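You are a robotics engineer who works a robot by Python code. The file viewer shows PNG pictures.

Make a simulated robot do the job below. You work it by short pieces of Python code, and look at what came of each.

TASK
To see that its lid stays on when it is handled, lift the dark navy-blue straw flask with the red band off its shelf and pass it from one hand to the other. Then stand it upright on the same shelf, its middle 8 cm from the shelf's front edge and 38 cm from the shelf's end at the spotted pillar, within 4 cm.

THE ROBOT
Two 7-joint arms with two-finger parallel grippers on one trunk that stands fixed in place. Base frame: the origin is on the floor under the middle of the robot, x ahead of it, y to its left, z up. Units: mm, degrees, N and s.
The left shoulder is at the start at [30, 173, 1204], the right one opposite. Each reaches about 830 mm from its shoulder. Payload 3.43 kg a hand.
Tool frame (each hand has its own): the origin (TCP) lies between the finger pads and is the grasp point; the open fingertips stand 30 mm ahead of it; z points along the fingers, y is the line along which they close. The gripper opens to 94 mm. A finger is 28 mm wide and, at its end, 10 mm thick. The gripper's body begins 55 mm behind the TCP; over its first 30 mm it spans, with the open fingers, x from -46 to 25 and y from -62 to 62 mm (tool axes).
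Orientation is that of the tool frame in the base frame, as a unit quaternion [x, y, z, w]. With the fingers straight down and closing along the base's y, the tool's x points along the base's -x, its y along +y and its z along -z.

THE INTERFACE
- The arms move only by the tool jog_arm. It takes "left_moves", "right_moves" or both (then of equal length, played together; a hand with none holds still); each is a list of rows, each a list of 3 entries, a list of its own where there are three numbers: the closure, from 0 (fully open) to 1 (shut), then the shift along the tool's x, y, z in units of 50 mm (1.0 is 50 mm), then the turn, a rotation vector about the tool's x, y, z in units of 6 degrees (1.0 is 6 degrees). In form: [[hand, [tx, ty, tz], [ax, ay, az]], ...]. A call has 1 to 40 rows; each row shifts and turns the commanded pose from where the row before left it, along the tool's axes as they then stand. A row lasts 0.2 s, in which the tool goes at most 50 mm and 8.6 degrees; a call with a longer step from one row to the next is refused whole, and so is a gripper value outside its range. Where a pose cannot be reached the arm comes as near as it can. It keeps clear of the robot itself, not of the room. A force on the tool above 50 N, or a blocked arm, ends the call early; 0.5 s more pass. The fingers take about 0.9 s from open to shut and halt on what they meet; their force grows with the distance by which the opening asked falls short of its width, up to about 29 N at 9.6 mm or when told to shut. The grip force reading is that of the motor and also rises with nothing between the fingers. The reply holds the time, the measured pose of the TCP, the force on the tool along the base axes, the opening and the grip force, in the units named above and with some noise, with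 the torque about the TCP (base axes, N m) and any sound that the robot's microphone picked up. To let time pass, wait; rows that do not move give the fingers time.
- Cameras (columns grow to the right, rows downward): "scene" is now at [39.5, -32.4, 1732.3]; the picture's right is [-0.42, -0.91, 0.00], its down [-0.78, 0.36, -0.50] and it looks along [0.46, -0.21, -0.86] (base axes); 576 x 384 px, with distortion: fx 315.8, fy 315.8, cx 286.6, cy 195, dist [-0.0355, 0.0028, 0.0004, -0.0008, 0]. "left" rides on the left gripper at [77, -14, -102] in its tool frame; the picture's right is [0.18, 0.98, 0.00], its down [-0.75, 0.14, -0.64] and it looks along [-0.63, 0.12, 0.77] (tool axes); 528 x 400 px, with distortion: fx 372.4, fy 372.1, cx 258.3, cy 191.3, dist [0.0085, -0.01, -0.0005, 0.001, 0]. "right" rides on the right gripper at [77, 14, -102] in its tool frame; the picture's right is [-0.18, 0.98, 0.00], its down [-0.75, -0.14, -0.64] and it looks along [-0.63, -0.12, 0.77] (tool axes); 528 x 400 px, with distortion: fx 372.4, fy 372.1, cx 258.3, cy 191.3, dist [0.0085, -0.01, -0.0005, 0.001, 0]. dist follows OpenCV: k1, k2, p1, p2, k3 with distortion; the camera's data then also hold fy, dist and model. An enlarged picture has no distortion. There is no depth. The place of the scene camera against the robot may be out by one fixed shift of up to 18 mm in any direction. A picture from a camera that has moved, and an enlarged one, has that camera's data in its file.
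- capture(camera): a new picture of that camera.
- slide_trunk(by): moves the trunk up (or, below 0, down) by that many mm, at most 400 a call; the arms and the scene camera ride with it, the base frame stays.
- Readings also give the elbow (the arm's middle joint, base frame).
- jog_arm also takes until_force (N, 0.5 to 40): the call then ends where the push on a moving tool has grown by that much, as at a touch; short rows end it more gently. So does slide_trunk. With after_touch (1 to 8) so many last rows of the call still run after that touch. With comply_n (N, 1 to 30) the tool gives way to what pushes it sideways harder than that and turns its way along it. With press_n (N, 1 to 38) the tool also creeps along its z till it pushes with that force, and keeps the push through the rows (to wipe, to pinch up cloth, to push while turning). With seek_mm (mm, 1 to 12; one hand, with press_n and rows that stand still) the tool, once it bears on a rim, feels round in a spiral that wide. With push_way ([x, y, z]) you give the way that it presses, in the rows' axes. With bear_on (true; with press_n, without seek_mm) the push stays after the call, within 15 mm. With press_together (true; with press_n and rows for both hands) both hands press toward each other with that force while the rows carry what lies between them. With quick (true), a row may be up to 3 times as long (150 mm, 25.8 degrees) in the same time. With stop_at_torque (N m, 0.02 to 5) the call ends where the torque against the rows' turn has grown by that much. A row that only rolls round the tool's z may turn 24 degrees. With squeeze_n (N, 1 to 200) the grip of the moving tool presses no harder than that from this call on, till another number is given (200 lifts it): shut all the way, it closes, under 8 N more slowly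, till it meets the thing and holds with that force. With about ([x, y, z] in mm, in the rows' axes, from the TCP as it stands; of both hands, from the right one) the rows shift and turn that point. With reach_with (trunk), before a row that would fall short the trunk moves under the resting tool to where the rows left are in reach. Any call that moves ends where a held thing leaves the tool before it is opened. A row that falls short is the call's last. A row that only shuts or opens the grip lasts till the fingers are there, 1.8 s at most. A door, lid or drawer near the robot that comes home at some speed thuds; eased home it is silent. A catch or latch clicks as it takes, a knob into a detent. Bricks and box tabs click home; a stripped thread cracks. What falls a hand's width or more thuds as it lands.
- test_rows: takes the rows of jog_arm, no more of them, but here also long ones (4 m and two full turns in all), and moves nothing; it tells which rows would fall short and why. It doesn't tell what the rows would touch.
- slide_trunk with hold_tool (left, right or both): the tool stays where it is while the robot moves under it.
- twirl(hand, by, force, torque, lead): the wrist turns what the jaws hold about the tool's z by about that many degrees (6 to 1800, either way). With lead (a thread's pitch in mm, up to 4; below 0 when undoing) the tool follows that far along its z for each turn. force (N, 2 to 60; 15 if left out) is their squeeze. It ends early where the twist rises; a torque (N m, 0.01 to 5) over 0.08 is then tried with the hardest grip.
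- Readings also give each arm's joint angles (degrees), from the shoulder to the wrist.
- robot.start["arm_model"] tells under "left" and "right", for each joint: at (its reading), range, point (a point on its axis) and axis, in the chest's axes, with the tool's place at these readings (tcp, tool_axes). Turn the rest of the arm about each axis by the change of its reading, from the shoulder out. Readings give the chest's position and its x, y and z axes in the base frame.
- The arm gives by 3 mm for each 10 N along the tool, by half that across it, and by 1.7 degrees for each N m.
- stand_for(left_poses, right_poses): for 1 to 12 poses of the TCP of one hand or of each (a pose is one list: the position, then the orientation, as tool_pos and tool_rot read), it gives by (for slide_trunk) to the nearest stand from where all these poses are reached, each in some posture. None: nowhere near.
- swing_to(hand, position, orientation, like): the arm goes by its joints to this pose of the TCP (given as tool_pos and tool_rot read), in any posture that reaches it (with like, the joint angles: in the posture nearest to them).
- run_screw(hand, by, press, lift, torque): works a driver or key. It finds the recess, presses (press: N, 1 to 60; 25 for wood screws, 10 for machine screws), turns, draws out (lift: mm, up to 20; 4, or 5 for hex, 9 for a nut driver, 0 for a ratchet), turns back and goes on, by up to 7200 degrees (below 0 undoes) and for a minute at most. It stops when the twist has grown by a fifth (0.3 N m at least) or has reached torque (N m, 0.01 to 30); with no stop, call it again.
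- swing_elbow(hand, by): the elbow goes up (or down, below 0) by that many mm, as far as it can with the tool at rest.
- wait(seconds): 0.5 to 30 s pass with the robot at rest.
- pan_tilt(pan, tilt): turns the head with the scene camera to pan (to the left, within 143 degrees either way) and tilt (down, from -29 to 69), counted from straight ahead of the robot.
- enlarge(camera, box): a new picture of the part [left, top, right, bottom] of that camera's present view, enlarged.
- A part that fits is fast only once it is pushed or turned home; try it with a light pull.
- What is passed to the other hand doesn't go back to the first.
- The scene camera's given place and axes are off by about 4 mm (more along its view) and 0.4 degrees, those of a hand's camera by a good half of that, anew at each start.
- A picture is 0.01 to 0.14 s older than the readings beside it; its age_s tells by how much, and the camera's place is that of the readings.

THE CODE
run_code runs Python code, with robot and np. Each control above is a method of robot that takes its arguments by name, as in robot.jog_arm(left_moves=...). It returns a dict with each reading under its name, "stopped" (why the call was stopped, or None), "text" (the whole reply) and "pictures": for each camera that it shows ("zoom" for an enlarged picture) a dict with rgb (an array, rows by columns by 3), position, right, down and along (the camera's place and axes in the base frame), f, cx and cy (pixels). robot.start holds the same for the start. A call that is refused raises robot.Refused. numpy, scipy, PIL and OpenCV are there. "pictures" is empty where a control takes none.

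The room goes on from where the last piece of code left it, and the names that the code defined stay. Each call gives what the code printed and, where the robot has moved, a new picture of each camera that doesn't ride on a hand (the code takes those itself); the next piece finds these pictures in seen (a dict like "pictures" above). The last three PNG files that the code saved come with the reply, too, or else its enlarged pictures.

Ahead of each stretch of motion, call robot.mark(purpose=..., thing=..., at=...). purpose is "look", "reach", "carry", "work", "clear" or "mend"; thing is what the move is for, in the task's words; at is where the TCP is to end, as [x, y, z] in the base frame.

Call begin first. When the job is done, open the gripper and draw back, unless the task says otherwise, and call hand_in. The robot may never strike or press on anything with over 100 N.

Request:
begin()

```text
The code runs in /workdir/runs/start0.
time: 0.0
left_tool_pos: [461.4, 284.5, 1083.2]
left_tool_rot: [0.0, 1.0, 0.0, 0.0]
left_wrist_force: [-0.1, -0.1, 0.1]
left_moment: [-0.02, 0.02, 0.0]
left_finger_gap: 93.8
left_gripper_force: 0.1
left_joint angles: [3.8, 27.6, -8.1, 100.1, -20.8, 50.6, 2.2]
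left_elbow: [211.7, 281.7, 1450.6]
right_tool_pos: [410.7, -123.9, 1161.4]
right_tool_rot: [0.0, 1.0, 0.0, 0.0]
right_wrist_force: [0.2, 0.0, 0.4]
right_moment: [0.01, 0.02, 0.01]
right_finger_gap: 93.9
right_gripper_force: 0.0
right_joint angles: [-17.5, 19.1, -3.0, 109.2, -21.6, 58.8, 27.0]
right_elbow: [162.6, -236.2, 1492.9]
trunk travel left (down, up): [-321.0, 89.0]
chest position: [1.1, -0.3, 1205.9]
chest axes: [[1.0, 0.0, 0.0], [0.0, 1.0, 0.0], [0.0, 0.0, 1.0]]
head pan, tilt: [-24.9, 59.7]
at 0 s; pictures: scene
```

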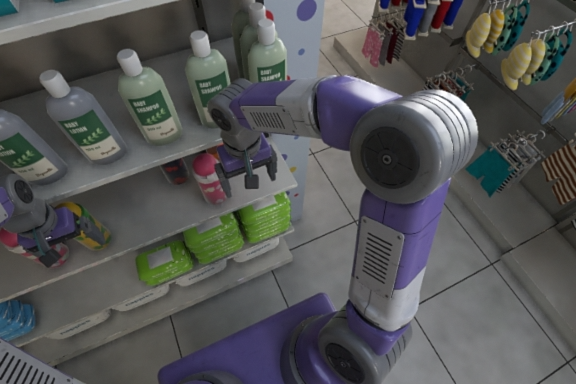

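```python
import numpy as np, cv2
from PIL import Image
print(robot.start.keys())
print(robot.start['arm_model'])
def save(p,name,scale=1):
    im=Image.fromarray(p['rgb'])
    if scale!=1: im=im.resize((int(im.width*scale),int(im.height*scale)),Image.LANCZOS)
    im.save(name)
def meta(p): return {k:v for k,v in p.items() if k!='rgb'}
s0=robot.capture(camera='scene')['pictures']['scene']; print(meta(s0)); save(s0,'s0.png',2)
l0=robot.capture(camera='left')['pictures']['left']; print(meta(l0)); save(l0,'l0.png',2)
r0=robot.capture(camera='right')['pictures']['right']; print(meta(r0)); save(r0,'r0.png',2)
```

```text
dict_keys(['stopped', 'text', 'time', 'left_tool_pos', 'left_tool_rot', 'left_wrist_force', 'left_moment', 'left_finger_gap', 'left_gripper_force', 'left_joint angles', 'left_elbow', 'right_tool_pos', 'right_tool_rot', 'right_wrist_force', 'right_moment', 'right_finger_gap', 'right_gripper_force', 'right_joint angles', 'right_elbow', 'trunk travel left (down, up)', 'chest position', 'chest axes', 'head pan, tilt', 'pictures', 'arm_model'])
{'left': {'at': [3.78, 27.59, -8.07, 100.1, -20.84, 50.57, 2.23], 'range': [[-129.0, 129.0], [-84.0, 118.0], [-147.0, 147.0], [2.0, 147.0], [-164.0, 164.0], [-115.0, 115.0], [-172.0, 172.0]], 'point': [[30.0, 119.2, -148.5], [30.0, 173.4, 0.0], [74.7, 205.6, 79.5], [209.8, 281.7, 247.3], [304.8, 290.6, 212.5], [461.0, 284.6, 83.9], [461.0, 284.6, 13.9]], 'axis': [[0.0, 0.3429, 0.9394], [-0.066, 0.9373, -0.3422], [-0.4622, -0.3326, -0.822], [-0.1895, 0.9426, -0.2749], [-0.7719, 0.03, 0.6351], [0.0388, 0.9992, 0.0], [-0.0001, 0.0, 1.0]], 'slides': [False, False, False, False, False, False, False], 'tcp': [461.0, 284.6, -121.1], 'tool_axes': [[-1.0, -0.0001, -0.0001], [-0.0001, 1.0, 0.0], [0.0001, 0.0, -1.0]]}, 'right': {'at':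 [-17.49, 19.1, -3.02, 109.23, -21.64, 58.82, 27.04], 'range': [[-129.0, 129.0], [-84.0, 118.0], [-147.0, 147.0], [2.0, 147.0], [-164.0, 164.0], [-115.0, 115.0], [-172.0, 172.0]], 'point': [[30.0, -119.2, -148.5], [30.0, -173.4, 0.0], [60.2, -195.8, 89.1], [163.1, -236.4, 289.0], [256.9, -203.2, 267.9], [411.1, -124.5, 163.1], [411.1, -124.5, 93.1]], 'axis': [[0.0, 0.3429, -0.9394], [-0.3005, 0.8959, 0.3271], [0.3121, -0.2316, 0.9214], [-0.2526, 0.9147, 0.3155], [0.762, 0.389, -0.5178], [-0.4547, 0.8907, 0.0001], [0.0, 0.0001, -1.0]], 'slides': [False, False, False, False, False, False, False], 'tcp': [411.1, -124.5, -41.9], 'tool_axes': [[-1.0, 0.0, 0.0], [0.0, 1.0, 0.0001], [0.0, 0.0001, -1.0]]}}
{'position': array([  39.5,  -32.4, 1732.3]), 'right': array([-0.4215, -0.9068,  0.    ]), 'down': array([-0.7829,  0.3639, -0.5046]), 'along': array([ 0.4576, -0.2127, -0.8633]), 'f': 315.8, 'cx': 286.6, 'cy': 195.0, 'fy': 315.8, 'dist': array([-0.0355,  0.0028,  0.0004, -0.0008,  0.    ]), 'model': 'radial', 'age_s': 0.046}
{'position': array([ 384.4,  271.8, 1184.9]), 'right': array([-1.839e-01,  9.830e-01, -7.000e-04]), 'down': array([0.7539, 0.1415, 0.6415]), 'along': array([ 0.6308,  0.1174, -0.7671]), 'f': 372.4, 'cx': 258.3, 'cy': 191.3, 'fy': 372.1, 'dist': array([ 0.0085, -0.01  , -0.0005,  0.001 ,  0.    ]), 'model': 'radial', 'age_s': 0.027}
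{'position': array([ 334. , -110.1, 1263.9]), 'right': array([1.846e-01, 9.828e-01, 8.000e-04]), 'down': array([ 0.7522, -0.1417,  0.6436]), 'along': array([ 0.6326, -0.1182, -0.7654]), 'f': 372.4, 'cx': 258.3, 'cy': 191.3, 'fy': 372.1, 'dist': array([ 0.0085, -0.01  , -0.0005,  0.001 ,  0.    ]), 'model': 'radial', 'age_s': 0.026}
at 0 s; pictures: s0.png, l0.png, r0.png
```

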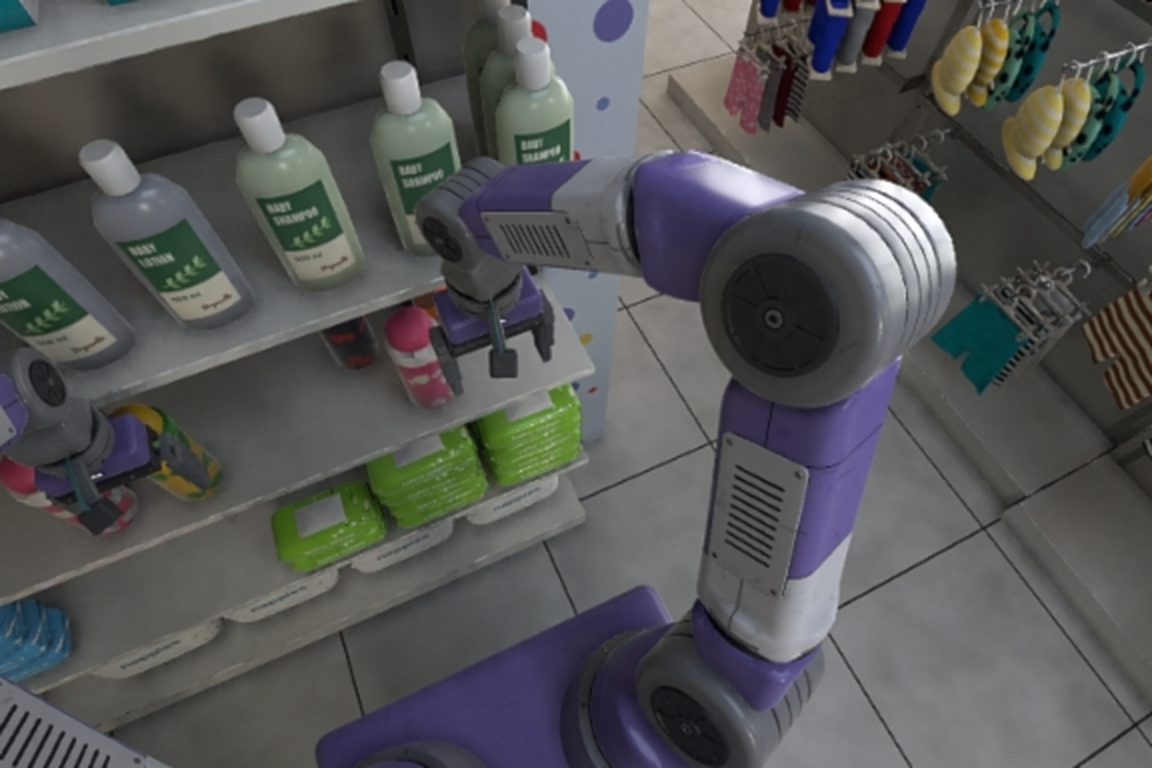

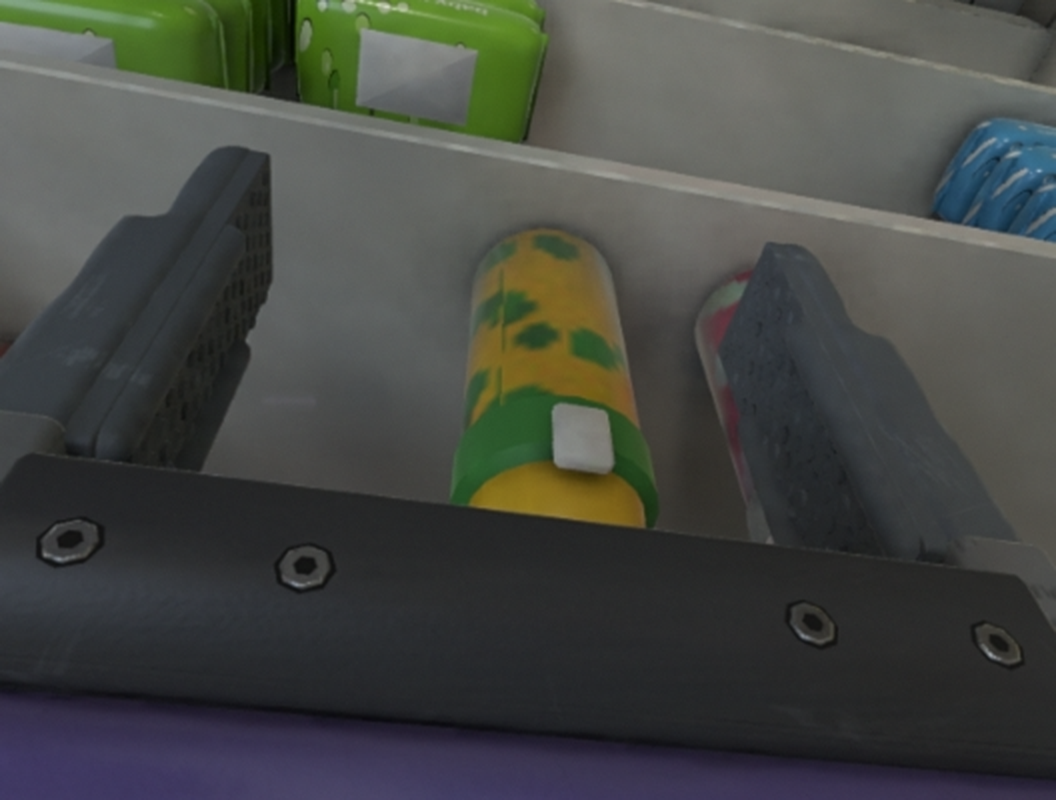

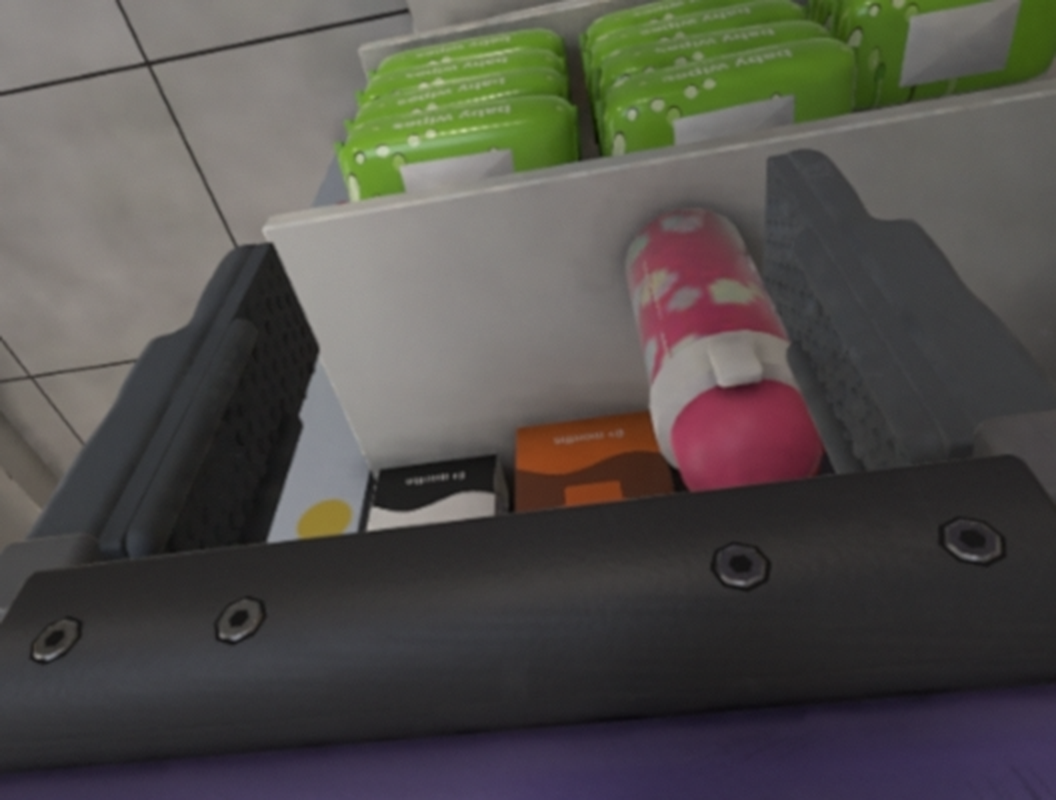

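```python
z=robot.enlarge(camera='scene',box=[130,120,320,240])['pictures']['zoom']; print(meta(z), z['rgb'].shape); save(z,'z0.png')
z0=z
z=robot.enlarge(camera='scene',box=[0,150,200,320])['pictures']['zoom']; print(meta(z)); save(z,'z1.png')
z1=z
```

```text
{'position': array([  39.5,  -32.4, 1732.3]), 'right': array([-0.4215, -0.9068,  0.    ]), 'down': array([-0.7829,  0.3639, -0.5046]), 'along': array([ 0.4576, -0.2127, -0.8633]), 'f': 949.4, 'cx': 475.2, 'cy': 237.7, 'age_s': 0.046} (384, 576, 3)
{'position': array([  39.5,  -32.4, 1732.3]), 'right': array([-0.4215, -0.9068,  0.    ]), 'down': array([-0.7829,  0.3639, -0.5046]), 'along': array([ 0.4576, -0.2127, -0.8633]), 'f': 691.2, 'cx': 670.0, 'cy': 101.5, 'age_s': 0.046}
at 0 s; pictures: z0.png, z1.png
```

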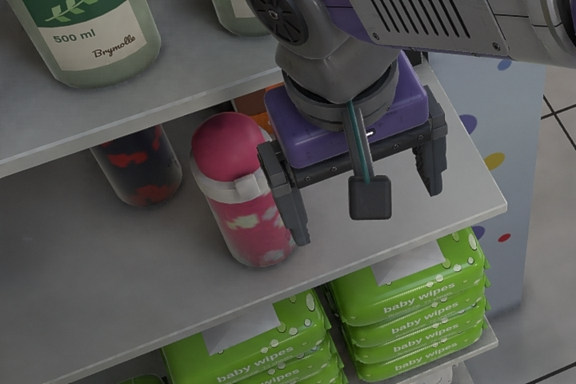

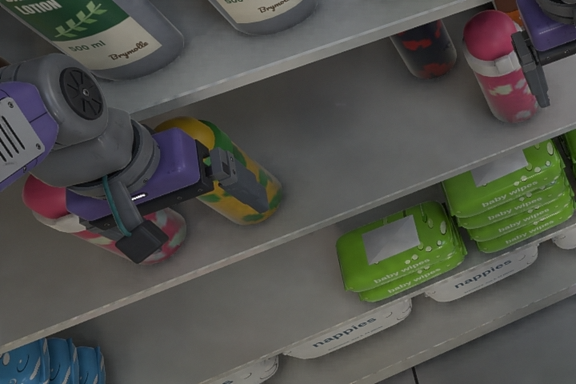

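```python
def ray(p,u,v):
    f=p['f']; fy=p.get('fy',f)
    if 'dist' in p and p['dist'] is not None:
        K=np.array([[f,0,p['cx']],[0,fy,p['cy']],[0,0,1.]])
        x,y=cv2.undistortPoints(np.array([[[u,v]]],float),K,np.array(p['dist'],float))[0,0]
    else: x,y=(u-p['cx'])/f,(v-p['cy'])/fy
    d=x*np.array(p['right'])+y*np.array(p['down'])+np.array(p['along'])
    return np.array(p['position'],float), d/np.linalg.norm(d)
def proj(p,P):
    P=np.atleast_2d(np.array(P,float)); R=np.array([p['right'],p['down'],p['along']])
    c=(P-np.array(p['position']))@R.T
    f=p['f']; fy=p.get('fy',f)
    K=np.array([[f,0,p['cx']],[0,fy,p['cy']],[0,0,1.]])
    d=np.array(p['dist'],float) if 'dist' in p else np.zeros(5)
    return cv2.projectPoints(c,np.zeros(3),np.zeros(3),K,d)[0][:,0]
def tri(*rs):
    A=np.zeros((3,3));b=np.zeros(3)
    for o,d in rs:
        M=np.eye(3)-np.outer(d,d);A+=M;b+=M@o
    P=np.linalg.solve(A,b)
    return P.round(1),[round(float(np.linalg.norm(np.cross(P-o,d))),1) for o,d in rs]
def onz(p,u,v,z):
    o,d=ray(p,u,v); return (o+d*(z-o[2])/d[2]).round(1)
def onx(p,u,v,x):
    o,d=ray(p,u,v); return (o+d*(x-o[0])/d[0]).round(1)
print('corner',tri(ray(z0,507,205),ray(r0,132,115.5)))
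print('pink button',tri(ray(z0,247,186),ray(r0,367,181)))
zr=robot.enlarge(camera='right',box=[100,70,220,160])['pictures']['zoom']; save(zr,'zr.png')
zs=robot.enlarge(camera='scene',box=[250,140,346,204])['pictures']['zoom']; save(zs,'zs.png')
```

```text
corner (array([ 509.1, -287.5,  887.6]), [0.1, 0.1])
pink button (array([589.2, -45.1, 966. ]), [1.6, 1.6])
at 0 s; pictures: zr.png, zs.png
```

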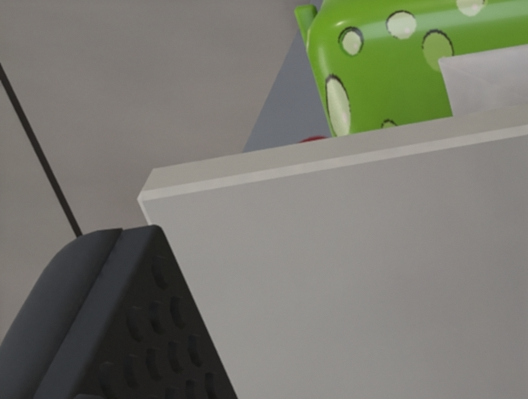

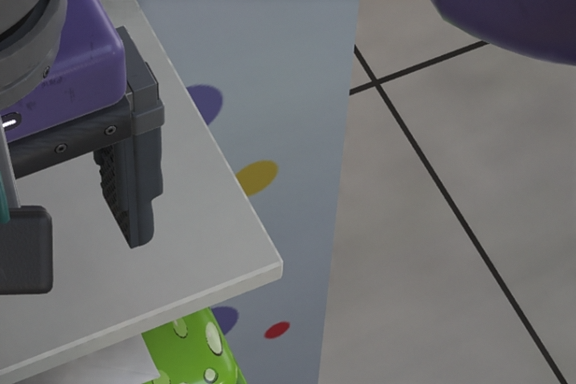

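```python
zl=robot.enlarge(camera='left',box=[190,90,390,270])['pictures']['zoom']; save(zl,'zl.png',2)
zs2=robot.enlarge(camera='scene',box=[0,185,130,275])['pictures']['zoom']; save(zs2,'zs.png',2)
# wipes label corners
print(tri(ray(l0,180,14.5),ray(r0,455,7),ray(z1,422,248)))
print(tri(ray(l0,178,52.5),ray(r0,450.5,43),ray(z1,412,215)))
print(tri(ray(l0,233.5,62.5),ray(r0,503.5,33),ray(z1,363,234)))
for z in (780,800,820,840,860,880):
    print(z,'corner s',onz(zs,281,263,z),'r',onz(zr,139,201,z),'| edge l',onz(l0,0,35,z),onz(l0,527,129,z),'r',onz(r0,527,46,z),'s',onz(z1,0,347,z), 'navy',onz(z0,152,182,z),'pink',onz(z0,265,240,z))
```

```text
(array([559.1, 186.3, 588.5]), [1.8, 3.7, 5.4])
(array([618. , 185.8, 593.3]), [4.2, 4.5, 7.7])
(array([618.8, 273.3, 591.7]), [4.7, 3.8, 7.8])
780 corner s [ 570.7 -319.9  780. ] r [ 558.7 -338.8  780. ] | edge l [557.2  27.8 780. ] [557.1 642.3 780. ] r [559.3 196.5 780. ] s [576.7 694.3 780. ] navy [778.6  52.9 780. ] pink [644.3 -44.6 780. ]
800 corner s [ 559.6 -313.9  800. ] r [ 549.4 -329.3  800. ] | edge l [548.7  39.8 800. ] [548.6 624.  800. ] r [550.  183.8 800. ] s [565.4 679.  800. ] navy [763.   51.1 800. ] pink [631.6 -44.3 800. ]
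820 corner s [ 548.4 -307.8  820. ] r [ 540.1 -319.9  820. ] | edge l [540.2  51.9 820. ] [540.1 605.7 820. ] r [540.7 171.2 820. ] s [554.1 663.8 820. ] navy [747.5  49.3 820. ] pink [618.9 -44.1 820. ]
840 corner s [ 537.3 -301.8  840. ] r [ 530.8 -310.4  840. ] | edge l [531.6  63.9 840. ] [531.5 587.4 840. ] r [531.4 158.5 840. ] s [542.9 648.5 840. ] navy [732.   47.5 840. ] pink [606.2 -43.8 840. ]
860 corner s [ 526.1 -295.8  860. ] r [ 521.5 -300.9  860. ] | edge l [523.1  76.  860. ] [523.  569.1 860. ] r [522.1 145.8 860. ] s [531.6 633.2 860. ] navy [716.5  45.7 860. ] pink [593.5 -43.5 860. ]
880 corner s [ 515.  -289.7  880. ] r [ 512.2 -291.5  880. ] | edge l [514.5  88.  880. ] [514.5 550.8 880. ] r [512.8 133.1 880. ] s [520.3 618.  880. ] navy [701.   43.9 880. ] pink [580.8 -43.3 880. ]
at 0 s; pictures: zl.png, zs.png
```

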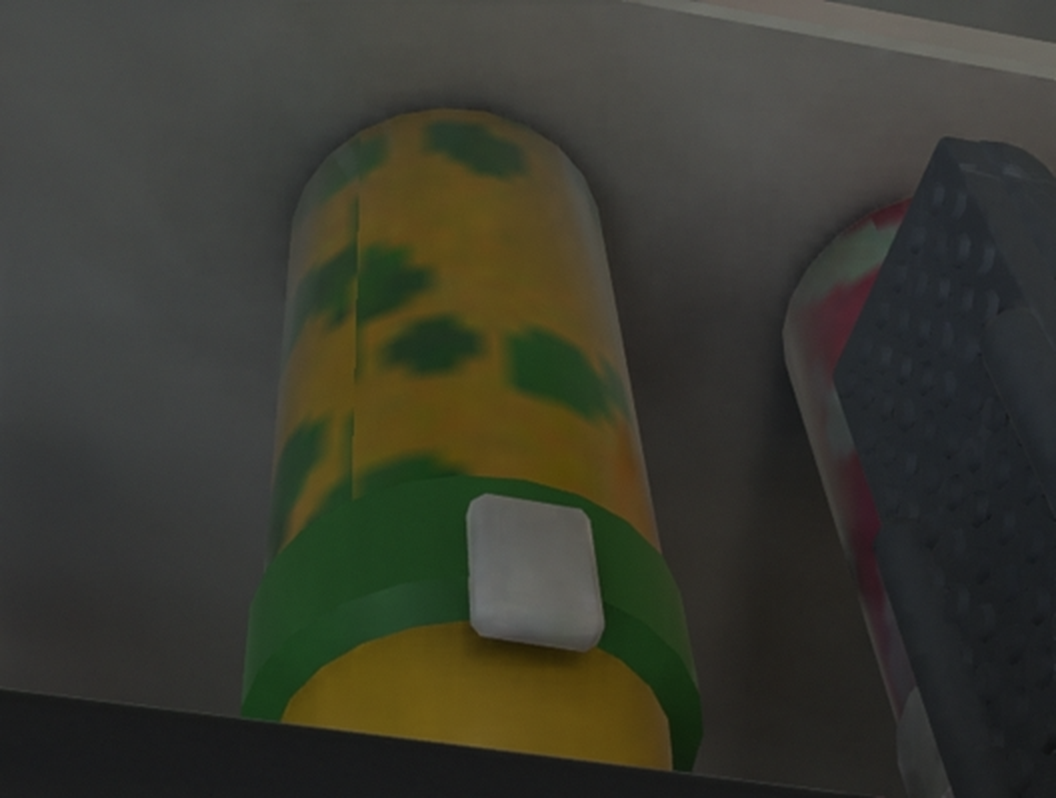

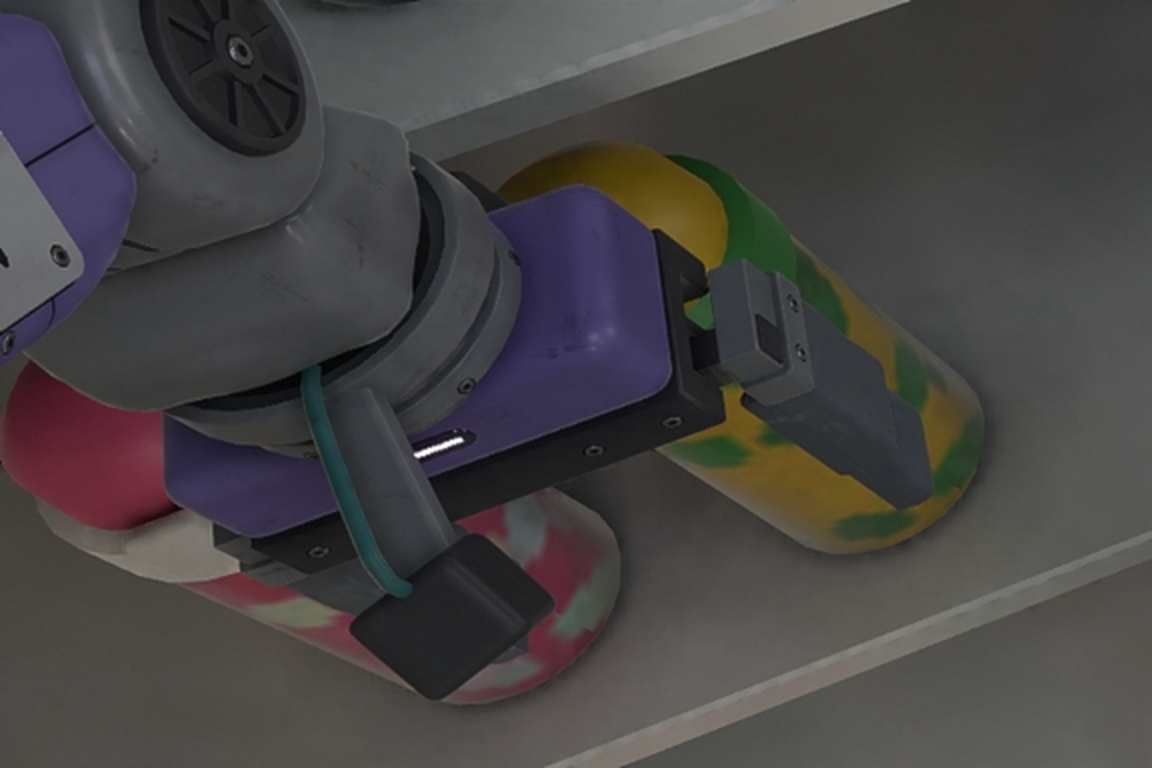

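```python
zs3=robot.enlarge(camera='scene',box=[220,110,316,174])['pictures']['zoom']; save(zs3,'zs.png',2)
for x in (500,520,540,560,580):
    print(x,onx(z1,490,0,x),onx(z1,140,121,x),onx(z0,0,163,x),onx(z0,0,177,x))
print('yellow base front',tri(ray(zl,222,55),ray(zs2,470,257)))
print('yellow spot',tri(ray(zl,238,75),ray(zs2,437,262)))
print('pink spot',tri(ray(r0,366,145.5),ray(z0,246,221)))
```

```text
500 [ 500.   -52.6 1199.7] [ 500.   266.8 1199.7] [ 500.   101.6 1212.9] [ 500.   107.2 1199.8]
520 [ 520.   -53.5 1176.5] [ 520.   279.7 1176.5] [ 520.   107.5 1190.3] [ 520.   113.3 1176.6]
540 [ 540.   -54.4 1153.4] [ 540.   292.7 1153.4] [ 540.   113.3 1167.8] [ 540.   119.4 1153.5]
560 [ 560.   -55.3 1130.3] [ 560.   305.7 1130.3] [ 560.   119.1 1145.2] [ 560.   125.4 1130.4]
580 [ 580.   -56.2 1107.1] [ 580.   318.7 1107.2] [ 580.   124.9 1122.6] [ 580.   131.5 1107.3]
yellow base front (array([569.8, 316.3, 844.4]), [6.9, 6.9])
yellow spot (array([552.2, 319.7, 887.7]), [4.3, 4.3])
pink spot (array([590.9, -32.2, 904.2]), [3.4, 3.4])
at 0 s; pictures: zs.png
```

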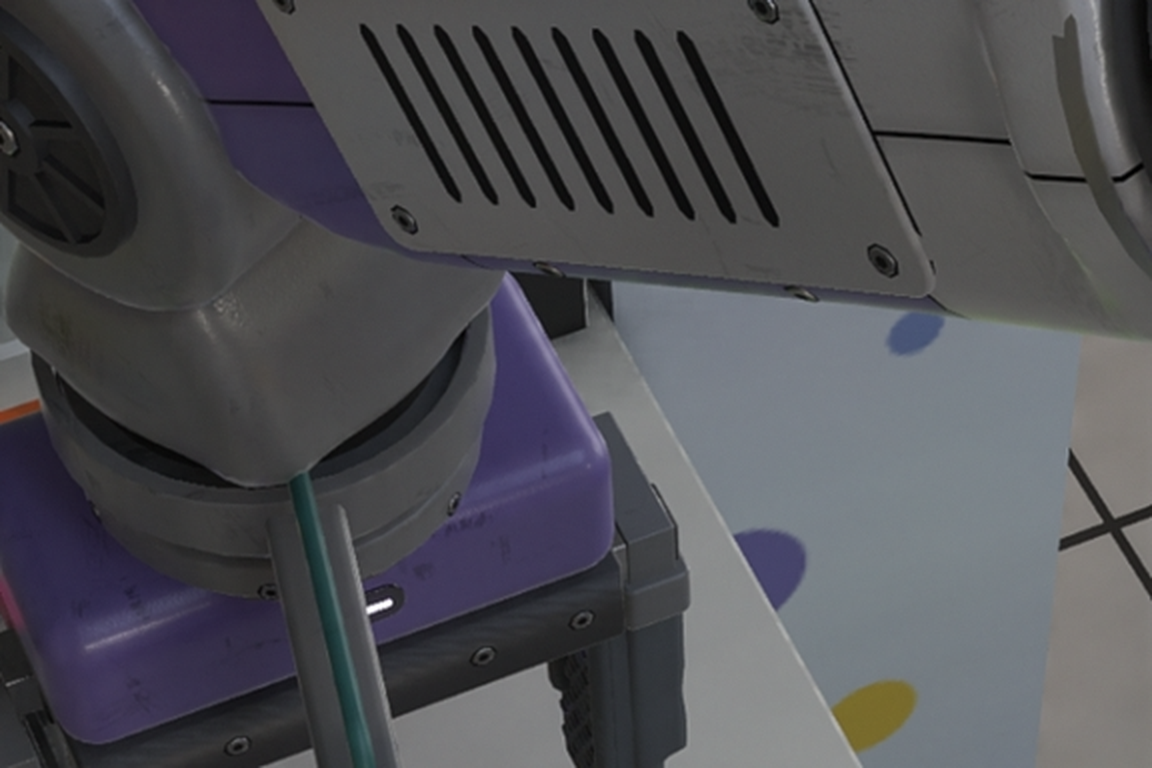

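```python
from scipy.spatial.transform import Rotation as Rot, Slerp
from scipy.optimize import least_squares
AM=robot.start['arm_model']
def fk(h,q,chest):
    m=AM[h]; R=np.eye(3); t=np.zeros(3); pts=[]
    for i in range(7):
        p=np.array(m['point'][i]); a=np.array(m['axis'][i]); a=a/np.linalg.norm(a)
        pts.append(R@p+t)
        Ri=Rot.from_rotvec(a*np.radians(q[i]-m['at'][i])).as_matrix()
        t=t+R@(p-Ri@p); R=R@Ri
    return R@np.array(m['tcp'])+t+chest, R@np.array(m['tool_axes']).T, np.array(pts)+chest
def ik(h,P,Rt,chest,q0,w=0.02):
    lo,hi=np.array(AM[h]['range']).T
    q0=np.array(q0,float)
    def res(q):
        p,R,_=fk(h,q,chest)
        return np.r_[p-P, 300*Rot.from_matrix(R@Rt.T).as_rotvec(), w*(q-q0)]
    s=least_squares(res,np.clip(q0,lo+1,hi-1),bounds=(lo,hi))
    return s.x, np.linalg.norm(s.fun[:6])
def ori(yaw,pitch,up=True):
    y,p=np.radians([yaw,pitch])
    z=np.array([np.cos(y)*np.cos(p),np.sin(y)*np.cos(p),-np.sin(p)])
    x=np.array([np.cos(y)*np.sin(p),np.sin(y)*np.sin(p),np.cos(p)])*(1 if up else -1)
    return np.c_[x,np.cross(z,x),z]
def quat(R): return Rot.from_matrix(R).as_quat().tolist()
np.set_printoptions(precision=1,suppress=True,linewidth=160)
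for dz in (-200,-300):
  ch=np.array([1,0,1205+dz])
  for up in (False,True):
    for h,P,yaw,p in (('left',[745,50,915],-15,10),('left',[400,30,960],-55,10),('right',[400,30,905],55,15),('right',[620,65,865],15,15)):
        best=[]
        for j5,j7 in ((0,0),(90,-90),(-90,90),(90,90),(-90,-90)):
            q0=np.array(AM[h]['at']); q0[4]=j5;q0[6]=j7; q0[5]=20
            q,e=ik(h,np.array(P),ori(yaw,p,up),ch,q0)
            q,e=ik(h,np.array(P),ori(yaw,p,up),ch,np.r_[AM[h]['at'][:4],q[4:]])
            if e<1: best.append((np.abs(q-AM[h]['at']).sum(),q))
        best.sort(key=lambda a:a[0])
        if best: q=best[0][1]; print(dz,up,h,P,q,'elbow',fk(h,q,ch)[2][3])
        else: print(dz,up,h,P,'none')
for up in (False,True):
    print(robot.stand_for(left_poses=[[745,50,915]+quat(ori(-15,10,up)),[400,30,960]+quat(ori(-55,10,up))],right_poses=[[400,30,905]+quat(ori(55,15,up)),[620,65,865]+quat(ori(15,15,up))])['text'])
```

```text
-200 False left [745, 50, 915] [ -6.7  60.9  -2.3  78.   -9.5 -34.9 -11.5] elbow [ 328.2  185.  1134.4]
-200 False left [400, 30, 960] [  2.5  23.1  -3.1 145.2 -62.1 -58.9  -0.4] elbow [ 189.7  278.8 1267.5]
-200 False right [400, 30, 905] [ -9.5  36.3  -4.7 143.4 -45.3 -60.7 -10.7] elbow [ 247.9 -224.  1240.8]
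-200 False right [620, 65, 865] [-23.2  60.8  -3.9 101.4  13.3 -52.7 -21.3] elbow [ 306.5 -108.1 1163.2]
-200 True left [745, 50, 915] [ -0.2  61.2   8.3  78.   -7.8 -34.  157.8] elbow [ 330.6  210.1 1123.9]
-200 True left [400, 30, 960] [  1.8  23.1  -3.9 145.2 117.8  59.2  -0.3] elbow [ 189.9  277.4 1268. ]
-200 True right [400, 30, 905] [-11.7  36.4  -7.1 143.4 134.4  61.8  -9.6] elbow [ 247.1 -217.4 1242.8]
-200 True right [620, 65, 865] [-16.4  60.9   4.8 101.4  13.2 -54.1 150.9] elbow [ 316.9 -134.7 1153.3]
-300 False left [745, 50, 915] [-10.7  50.6  -2.7  78.3  -5.3 -24.5 -13.6] elbow [ 298.2  188.6 1088.3]
-300 False left [400, 30, 960] [ -3.4   3.9  -1.1 142.1 -70.  -45.9  23.3] elbow [  88.2  280.3 1205.8]
-300 False right [400, 30, 905] [-15.4  15.7  -3.  143.2 -49.2 -44.1   5.9] elbow [ 148.7 -248.  1197.9]
-300 False right [620, 65, 865] [-27.6  47.6  -4.2 103.6  20.9 -42.4 -27.9] elbow [ 264.4 -127.2 1125.4]
-300 True left [745, 50, 915] [-24.   53.2 -25.2  78.3 164.   26.7  13.2] elbow [ 290.5  137.7 1096.3]
-300 True left [400, 30, 960] [ -3.4   3.9  -1.1 142.  109.9  45.9  23.3] elbow [  88.3  280.4 1205.8]
-300 True right [400, 30, 905] [-16.9  15.8  -4.7 143.2 130.6  44.4   6.3] elbow [ 148.3 -245.9 1198.6]
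-300 True right [620, 65, 865] [ -19.9   47.7    5.9  103.6 -157.6   44.7  -36.2] elbow [ 276.4 -152.  1116.1]
by: -200.0
by: -200.0
at 0 s; pictures: scene
```

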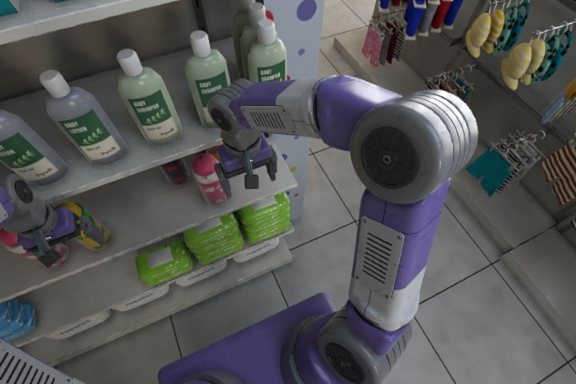

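```python
robot.mark(purpose='look',thing='dark navy-blue straw flask with the red band',at=[461,284,1083])
r=robot.pan_tilt(pan=0,tilt=45); print(r['text'])
s1=robot.capture(camera='scene')['pictures']['scene']; print(meta(s1)); save(s1,'s1.png',2)
```

```text
time: 1.3
left_tool_pos: [461.4, 284.5, 1083.1]
left_tool_rot: [0.0, 1.0, 0.0, 0.0]
left_wrist_force: [0.3, 0.5, 0.2]
left_moment: [0.0, -0.02, 0.01]
left_finger_gap: 93.8
left_gripper_force: 0.0
left_joint angles: [3.8, 27.6, -8.1, 100.1, -20.8, 50.6, 2.2]
left_elbow: [211.7, 281.7, 1450.6]
right_tool_pos: [410.7, -123.9, 1161.4]
right_tool_rot: [0.0, 1.0, 0.0, 0.0]
right_wrist_force: [0.0, 0.2, 0.2]
right_moment: [0.03, 0.0, -0.01]
right_finger_gap: 93.9
right_gripper_force: 0.1
right_joint angles: [-17.5, 19.1, -3.0, 109.2, -21.6, 58.8, 27.0]
right_elbow: [162.6, -236.2, 1492.9]
trunk travel left (down, up): [-321.0, 89.0]
chest position: [1.1, -0.3, 1205.9]
chest axes: [[1.0, 0.0, 0.0], [0.0, 1.0, 0.0], [0.0, 0.0, 1.0]]
head pan, tilt: [0.0, 45.0]
{'position': array([  64.9,    0. , 1754.4]), 'right': array([-0., -1.,  0.]), 'down': array([-0.7,  0. , -0.7]), 'along': array([ 0.7, -0. , -0.7]), 'f': 315.8, 'cx': 286.6, 'cy': 195.0, 'fy': 315.8, 'dist': array([-0.,  0.,  0., -0.,  0.]), 'model': 'radial', 'age_s': 0.041}
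at 1 s; pictures: scene, s1.png
```

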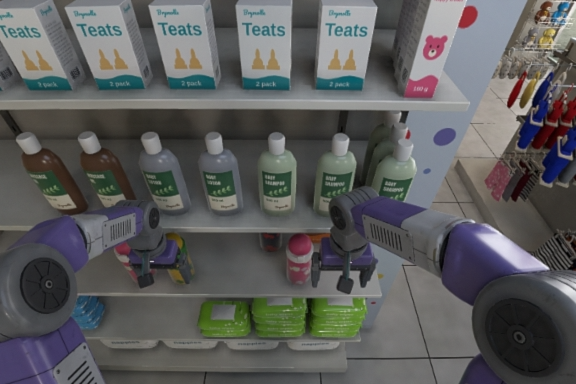

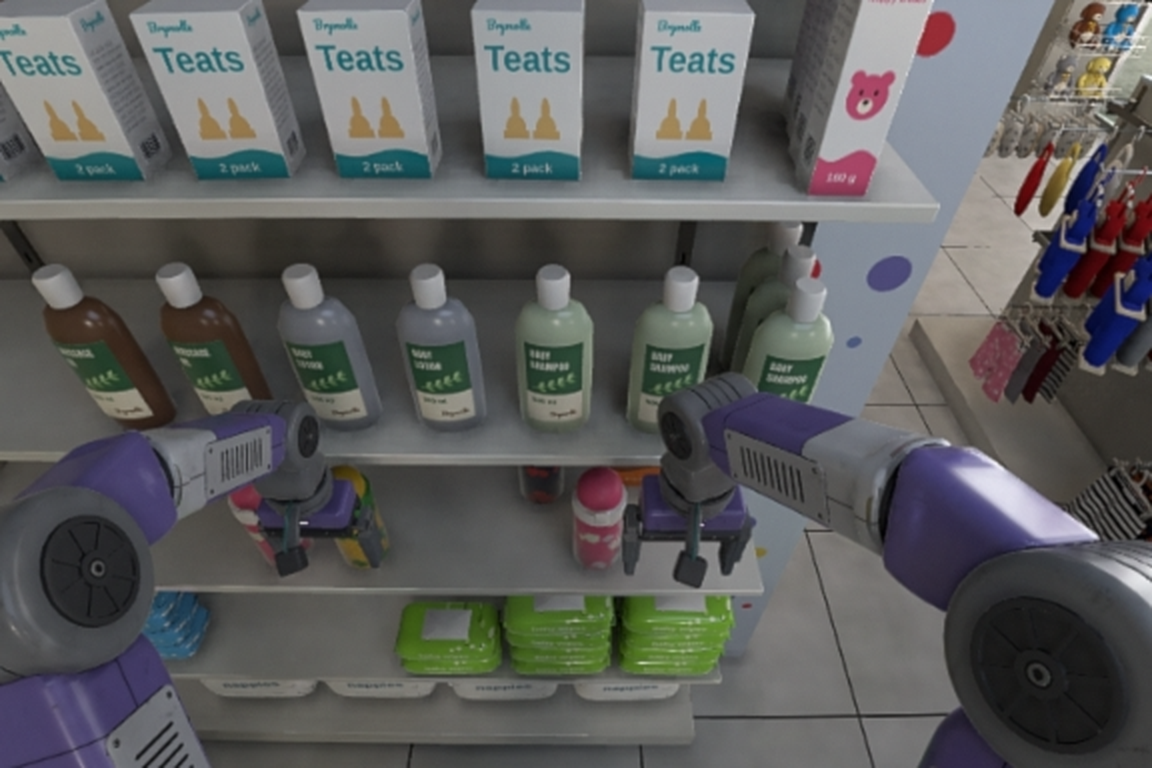

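```python
np.set_printoptions(precision=3)
def zoom(cam,box,name=None,scale=2):
    p=robot.enlarge(camera=cam,box=box)['pictures']['zoom']
    if name: save(p,name,scale)
    return p
a1=zoom('scene',[335,260,431,324],'a1.png')
a2=zoom('scene',[240,222,336,286],'a2.png')
a3=zoom('scene',[230,175,326,239],'a3.png')
for x in (500,520,540,560): print(x,onx(s1,468.5,102.5,x),onx(s1,280,228.5,x),onx(s1,381,294.5,x))
```

```text
500 [ 500.  -277.8 1519. ] [ 500.    14.3 1216. ] [ 500.  -271.5  915. ]
520 [ 520.  -290.5 1508.2] [ 520.    15.  1191.3] [ 520.  -284.   876.4]
540 [ 540.  -303.3 1497.3] [ 540.    15.6 1166.5] [ 540.  -296.5  837.8]
560 [ 560.  -316.1 1486.5] [ 560.    16.3 1141.8] [ 560.  -308.9  799.3]
at 1 s; pictures: a1.png, a2.png, a3.png
```

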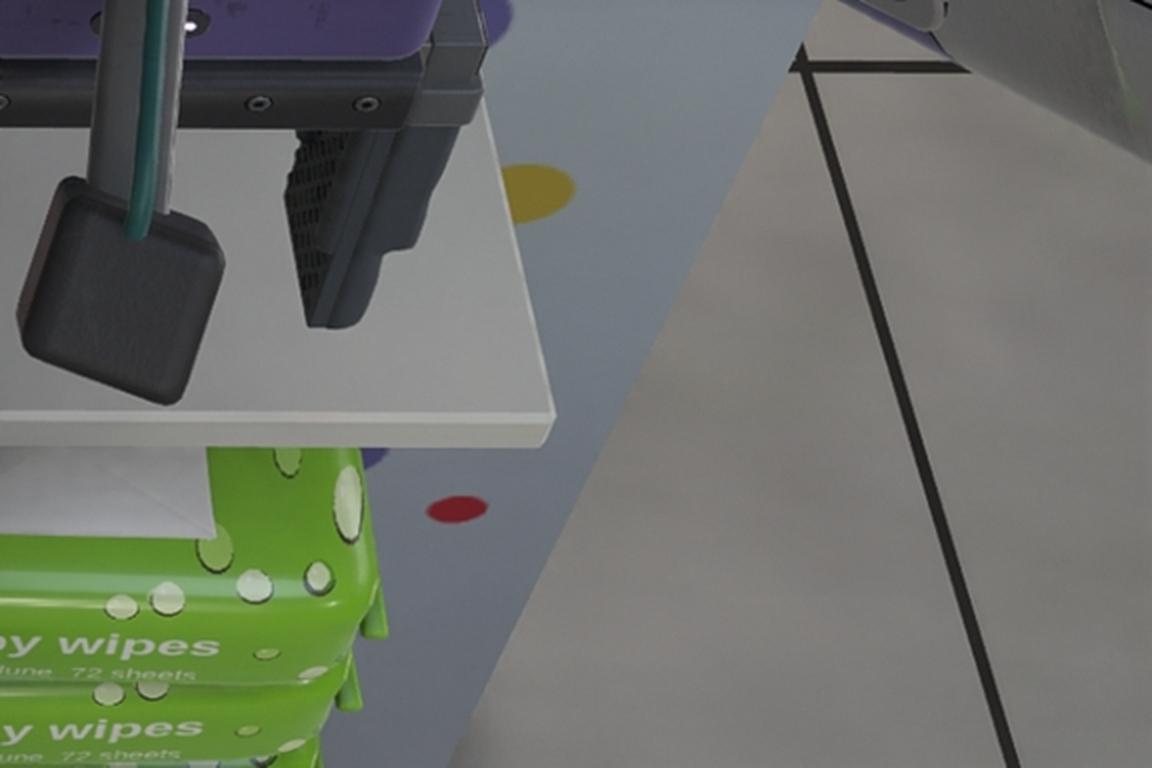

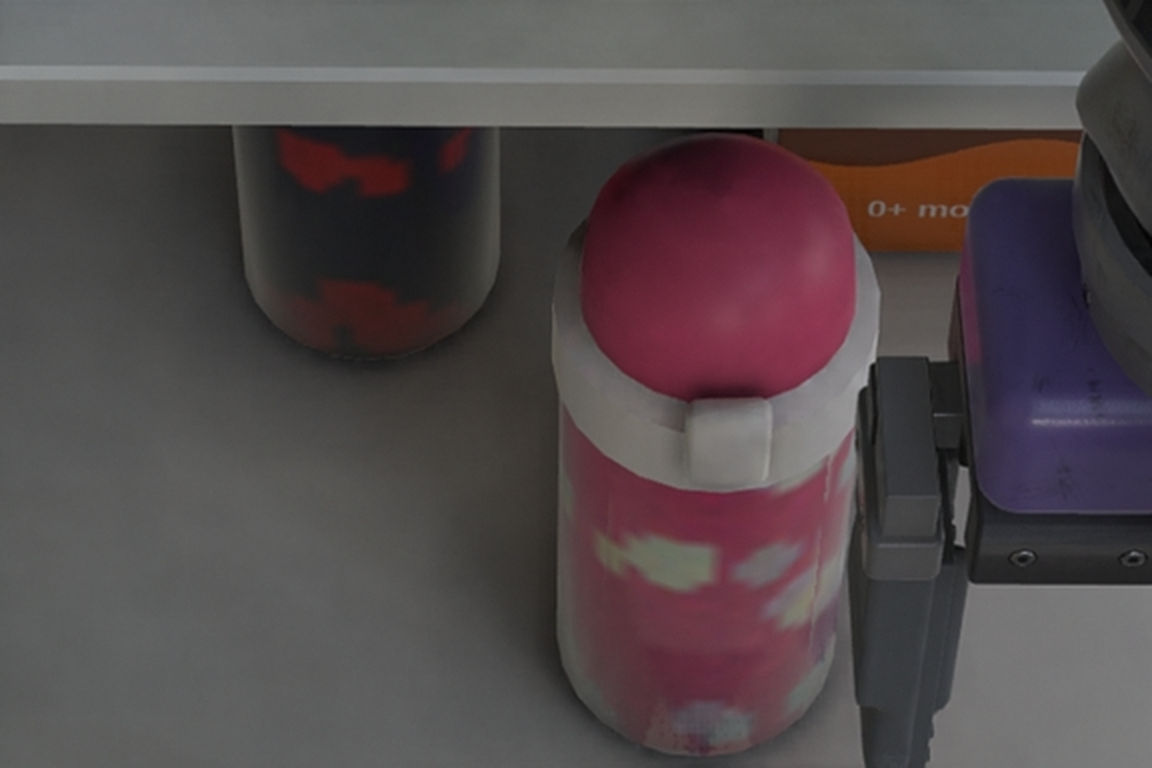

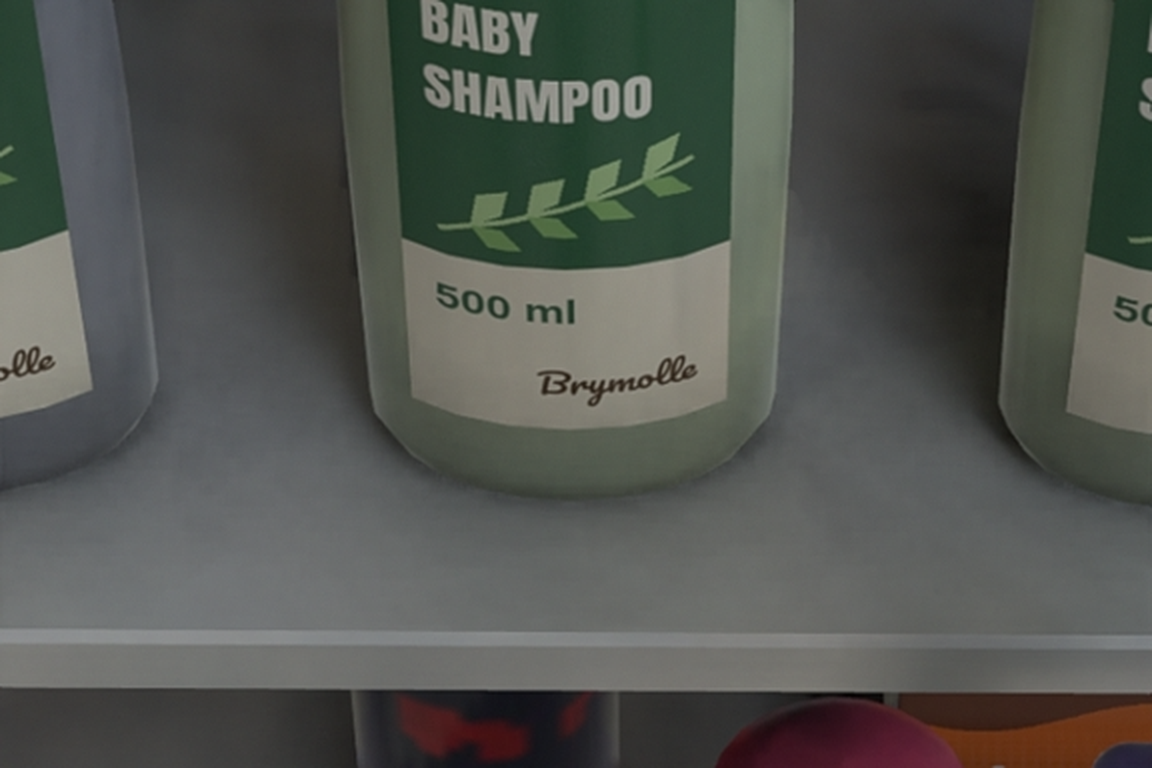

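```python
robot.mark(purpose='reach',thing='dark navy-blue straw flask with the red band',at=[461,284,803])
r=robot.slide_trunk(by=-280); print(r['text'])
s2=robot.capture(camera='scene')['pictures']['scene']; print(meta(s2)); save(s2,'s2.png',2)
l2=robot.capture(camera='left')['pictures']['left']; save(l2,'l2.png',1)
r2=robot.capture(camera='right')['pictures']['right']; save(r2,'r2.png',1)
```

```text
time: 5.3
left_tool_pos: [459.9, 284.5, 803.6]
left_tool_rot: [0.0, 1.0, 0.0, 0.0]
left_wrist_force: [0.4, -0.7, -0.8]
left_moment: [0.0, 0.02, 0.02]
left_finger_gap: 93.8
left_gripper_force: 0.0
left_joint angles: [3.9, 27.6, -8.0, 100.1, -20.9, 50.6, 2.2]
left_elbow: [207.5, 282.7, 1173.7]
right_tool_pos: [411.6, -123.9, 882.1]
right_tool_rot: [0.0, 1.0, 0.0, 0.0]
right_wrist_force: [-0.4, -0.7, 0.1]
right_moment: [0.03, 0.0, 0.04]
right_finger_gap: 93.9
right_gripper_force: 0.1
right_joint angles: [-17.5, 19.1, -3.1, 109.2, -21.6, 58.8, 27.0]
right_elbow: [163.9, -234.1, 1214.7]
trunk travel left (down, up): [-41.0, 369.0]
chest position: [0.4, -1.5, 923.7]
chest axes: [[1.0, 0.0, 0.0], [0.0, 1.0, 0.0], [0.0, 0.0, 1.0]]
head pan, tilt: [0.0, 45.0]
{'position': array([  64.8,   -0.1, 1474.8]), 'right': array([ 0., -1.,  0.]), 'down': array([-0.707,  0.   , -0.707]), 'along': array([ 0.707,  0.   , -0.707]), 'f': 315.8, 'cx': 286.6, 'cy': 195.0, 'fy': 315.8, 'dist': array([-0.035,  0.003,  0.   , -0.001,  0.   ]), 'model': 'radial', 'age_s': 0.019}
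at 5 s; pictures: scene, s2.png, l2.png, r2.png
```

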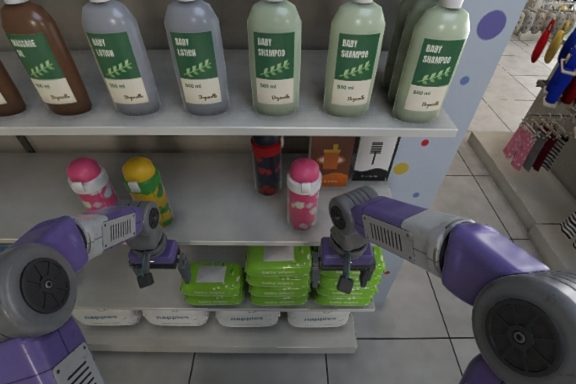

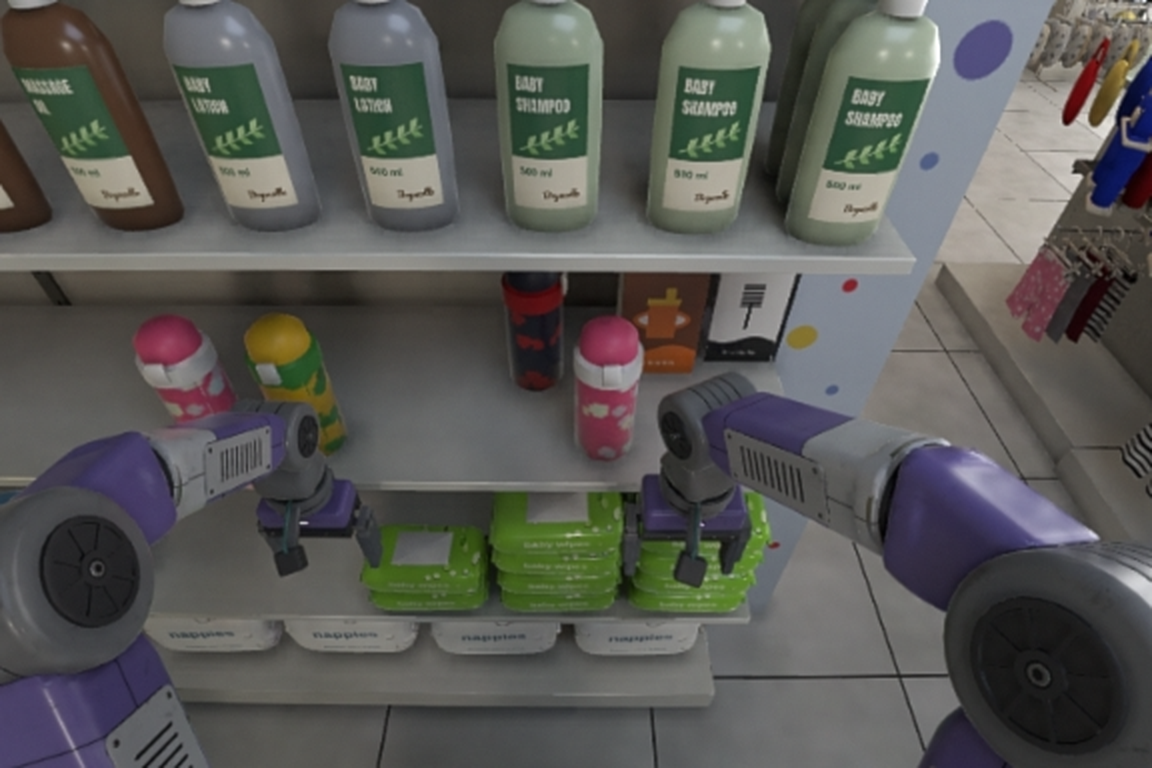

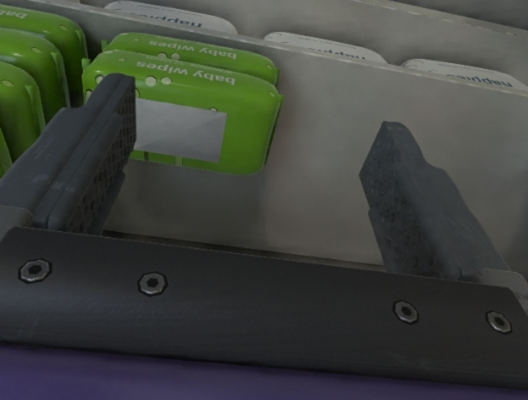

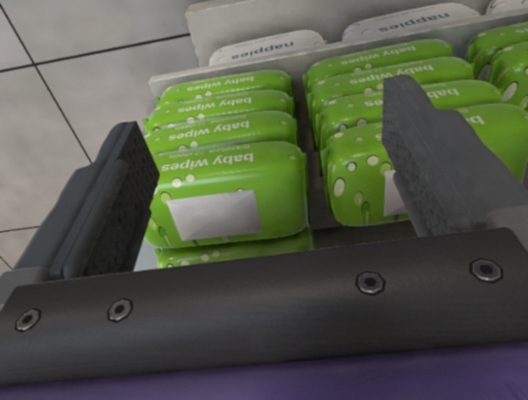

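```python
b1=zoom('scene',[220,132,319,198],'b1.png')
b2=zoom('scene',[225,152,375,252],'b2.png')
b3=zoom('scene',[380,100,476,164],'b3.png')
```

```text
at 5 s; pictures: b1.png, b2.png, b3.png
```

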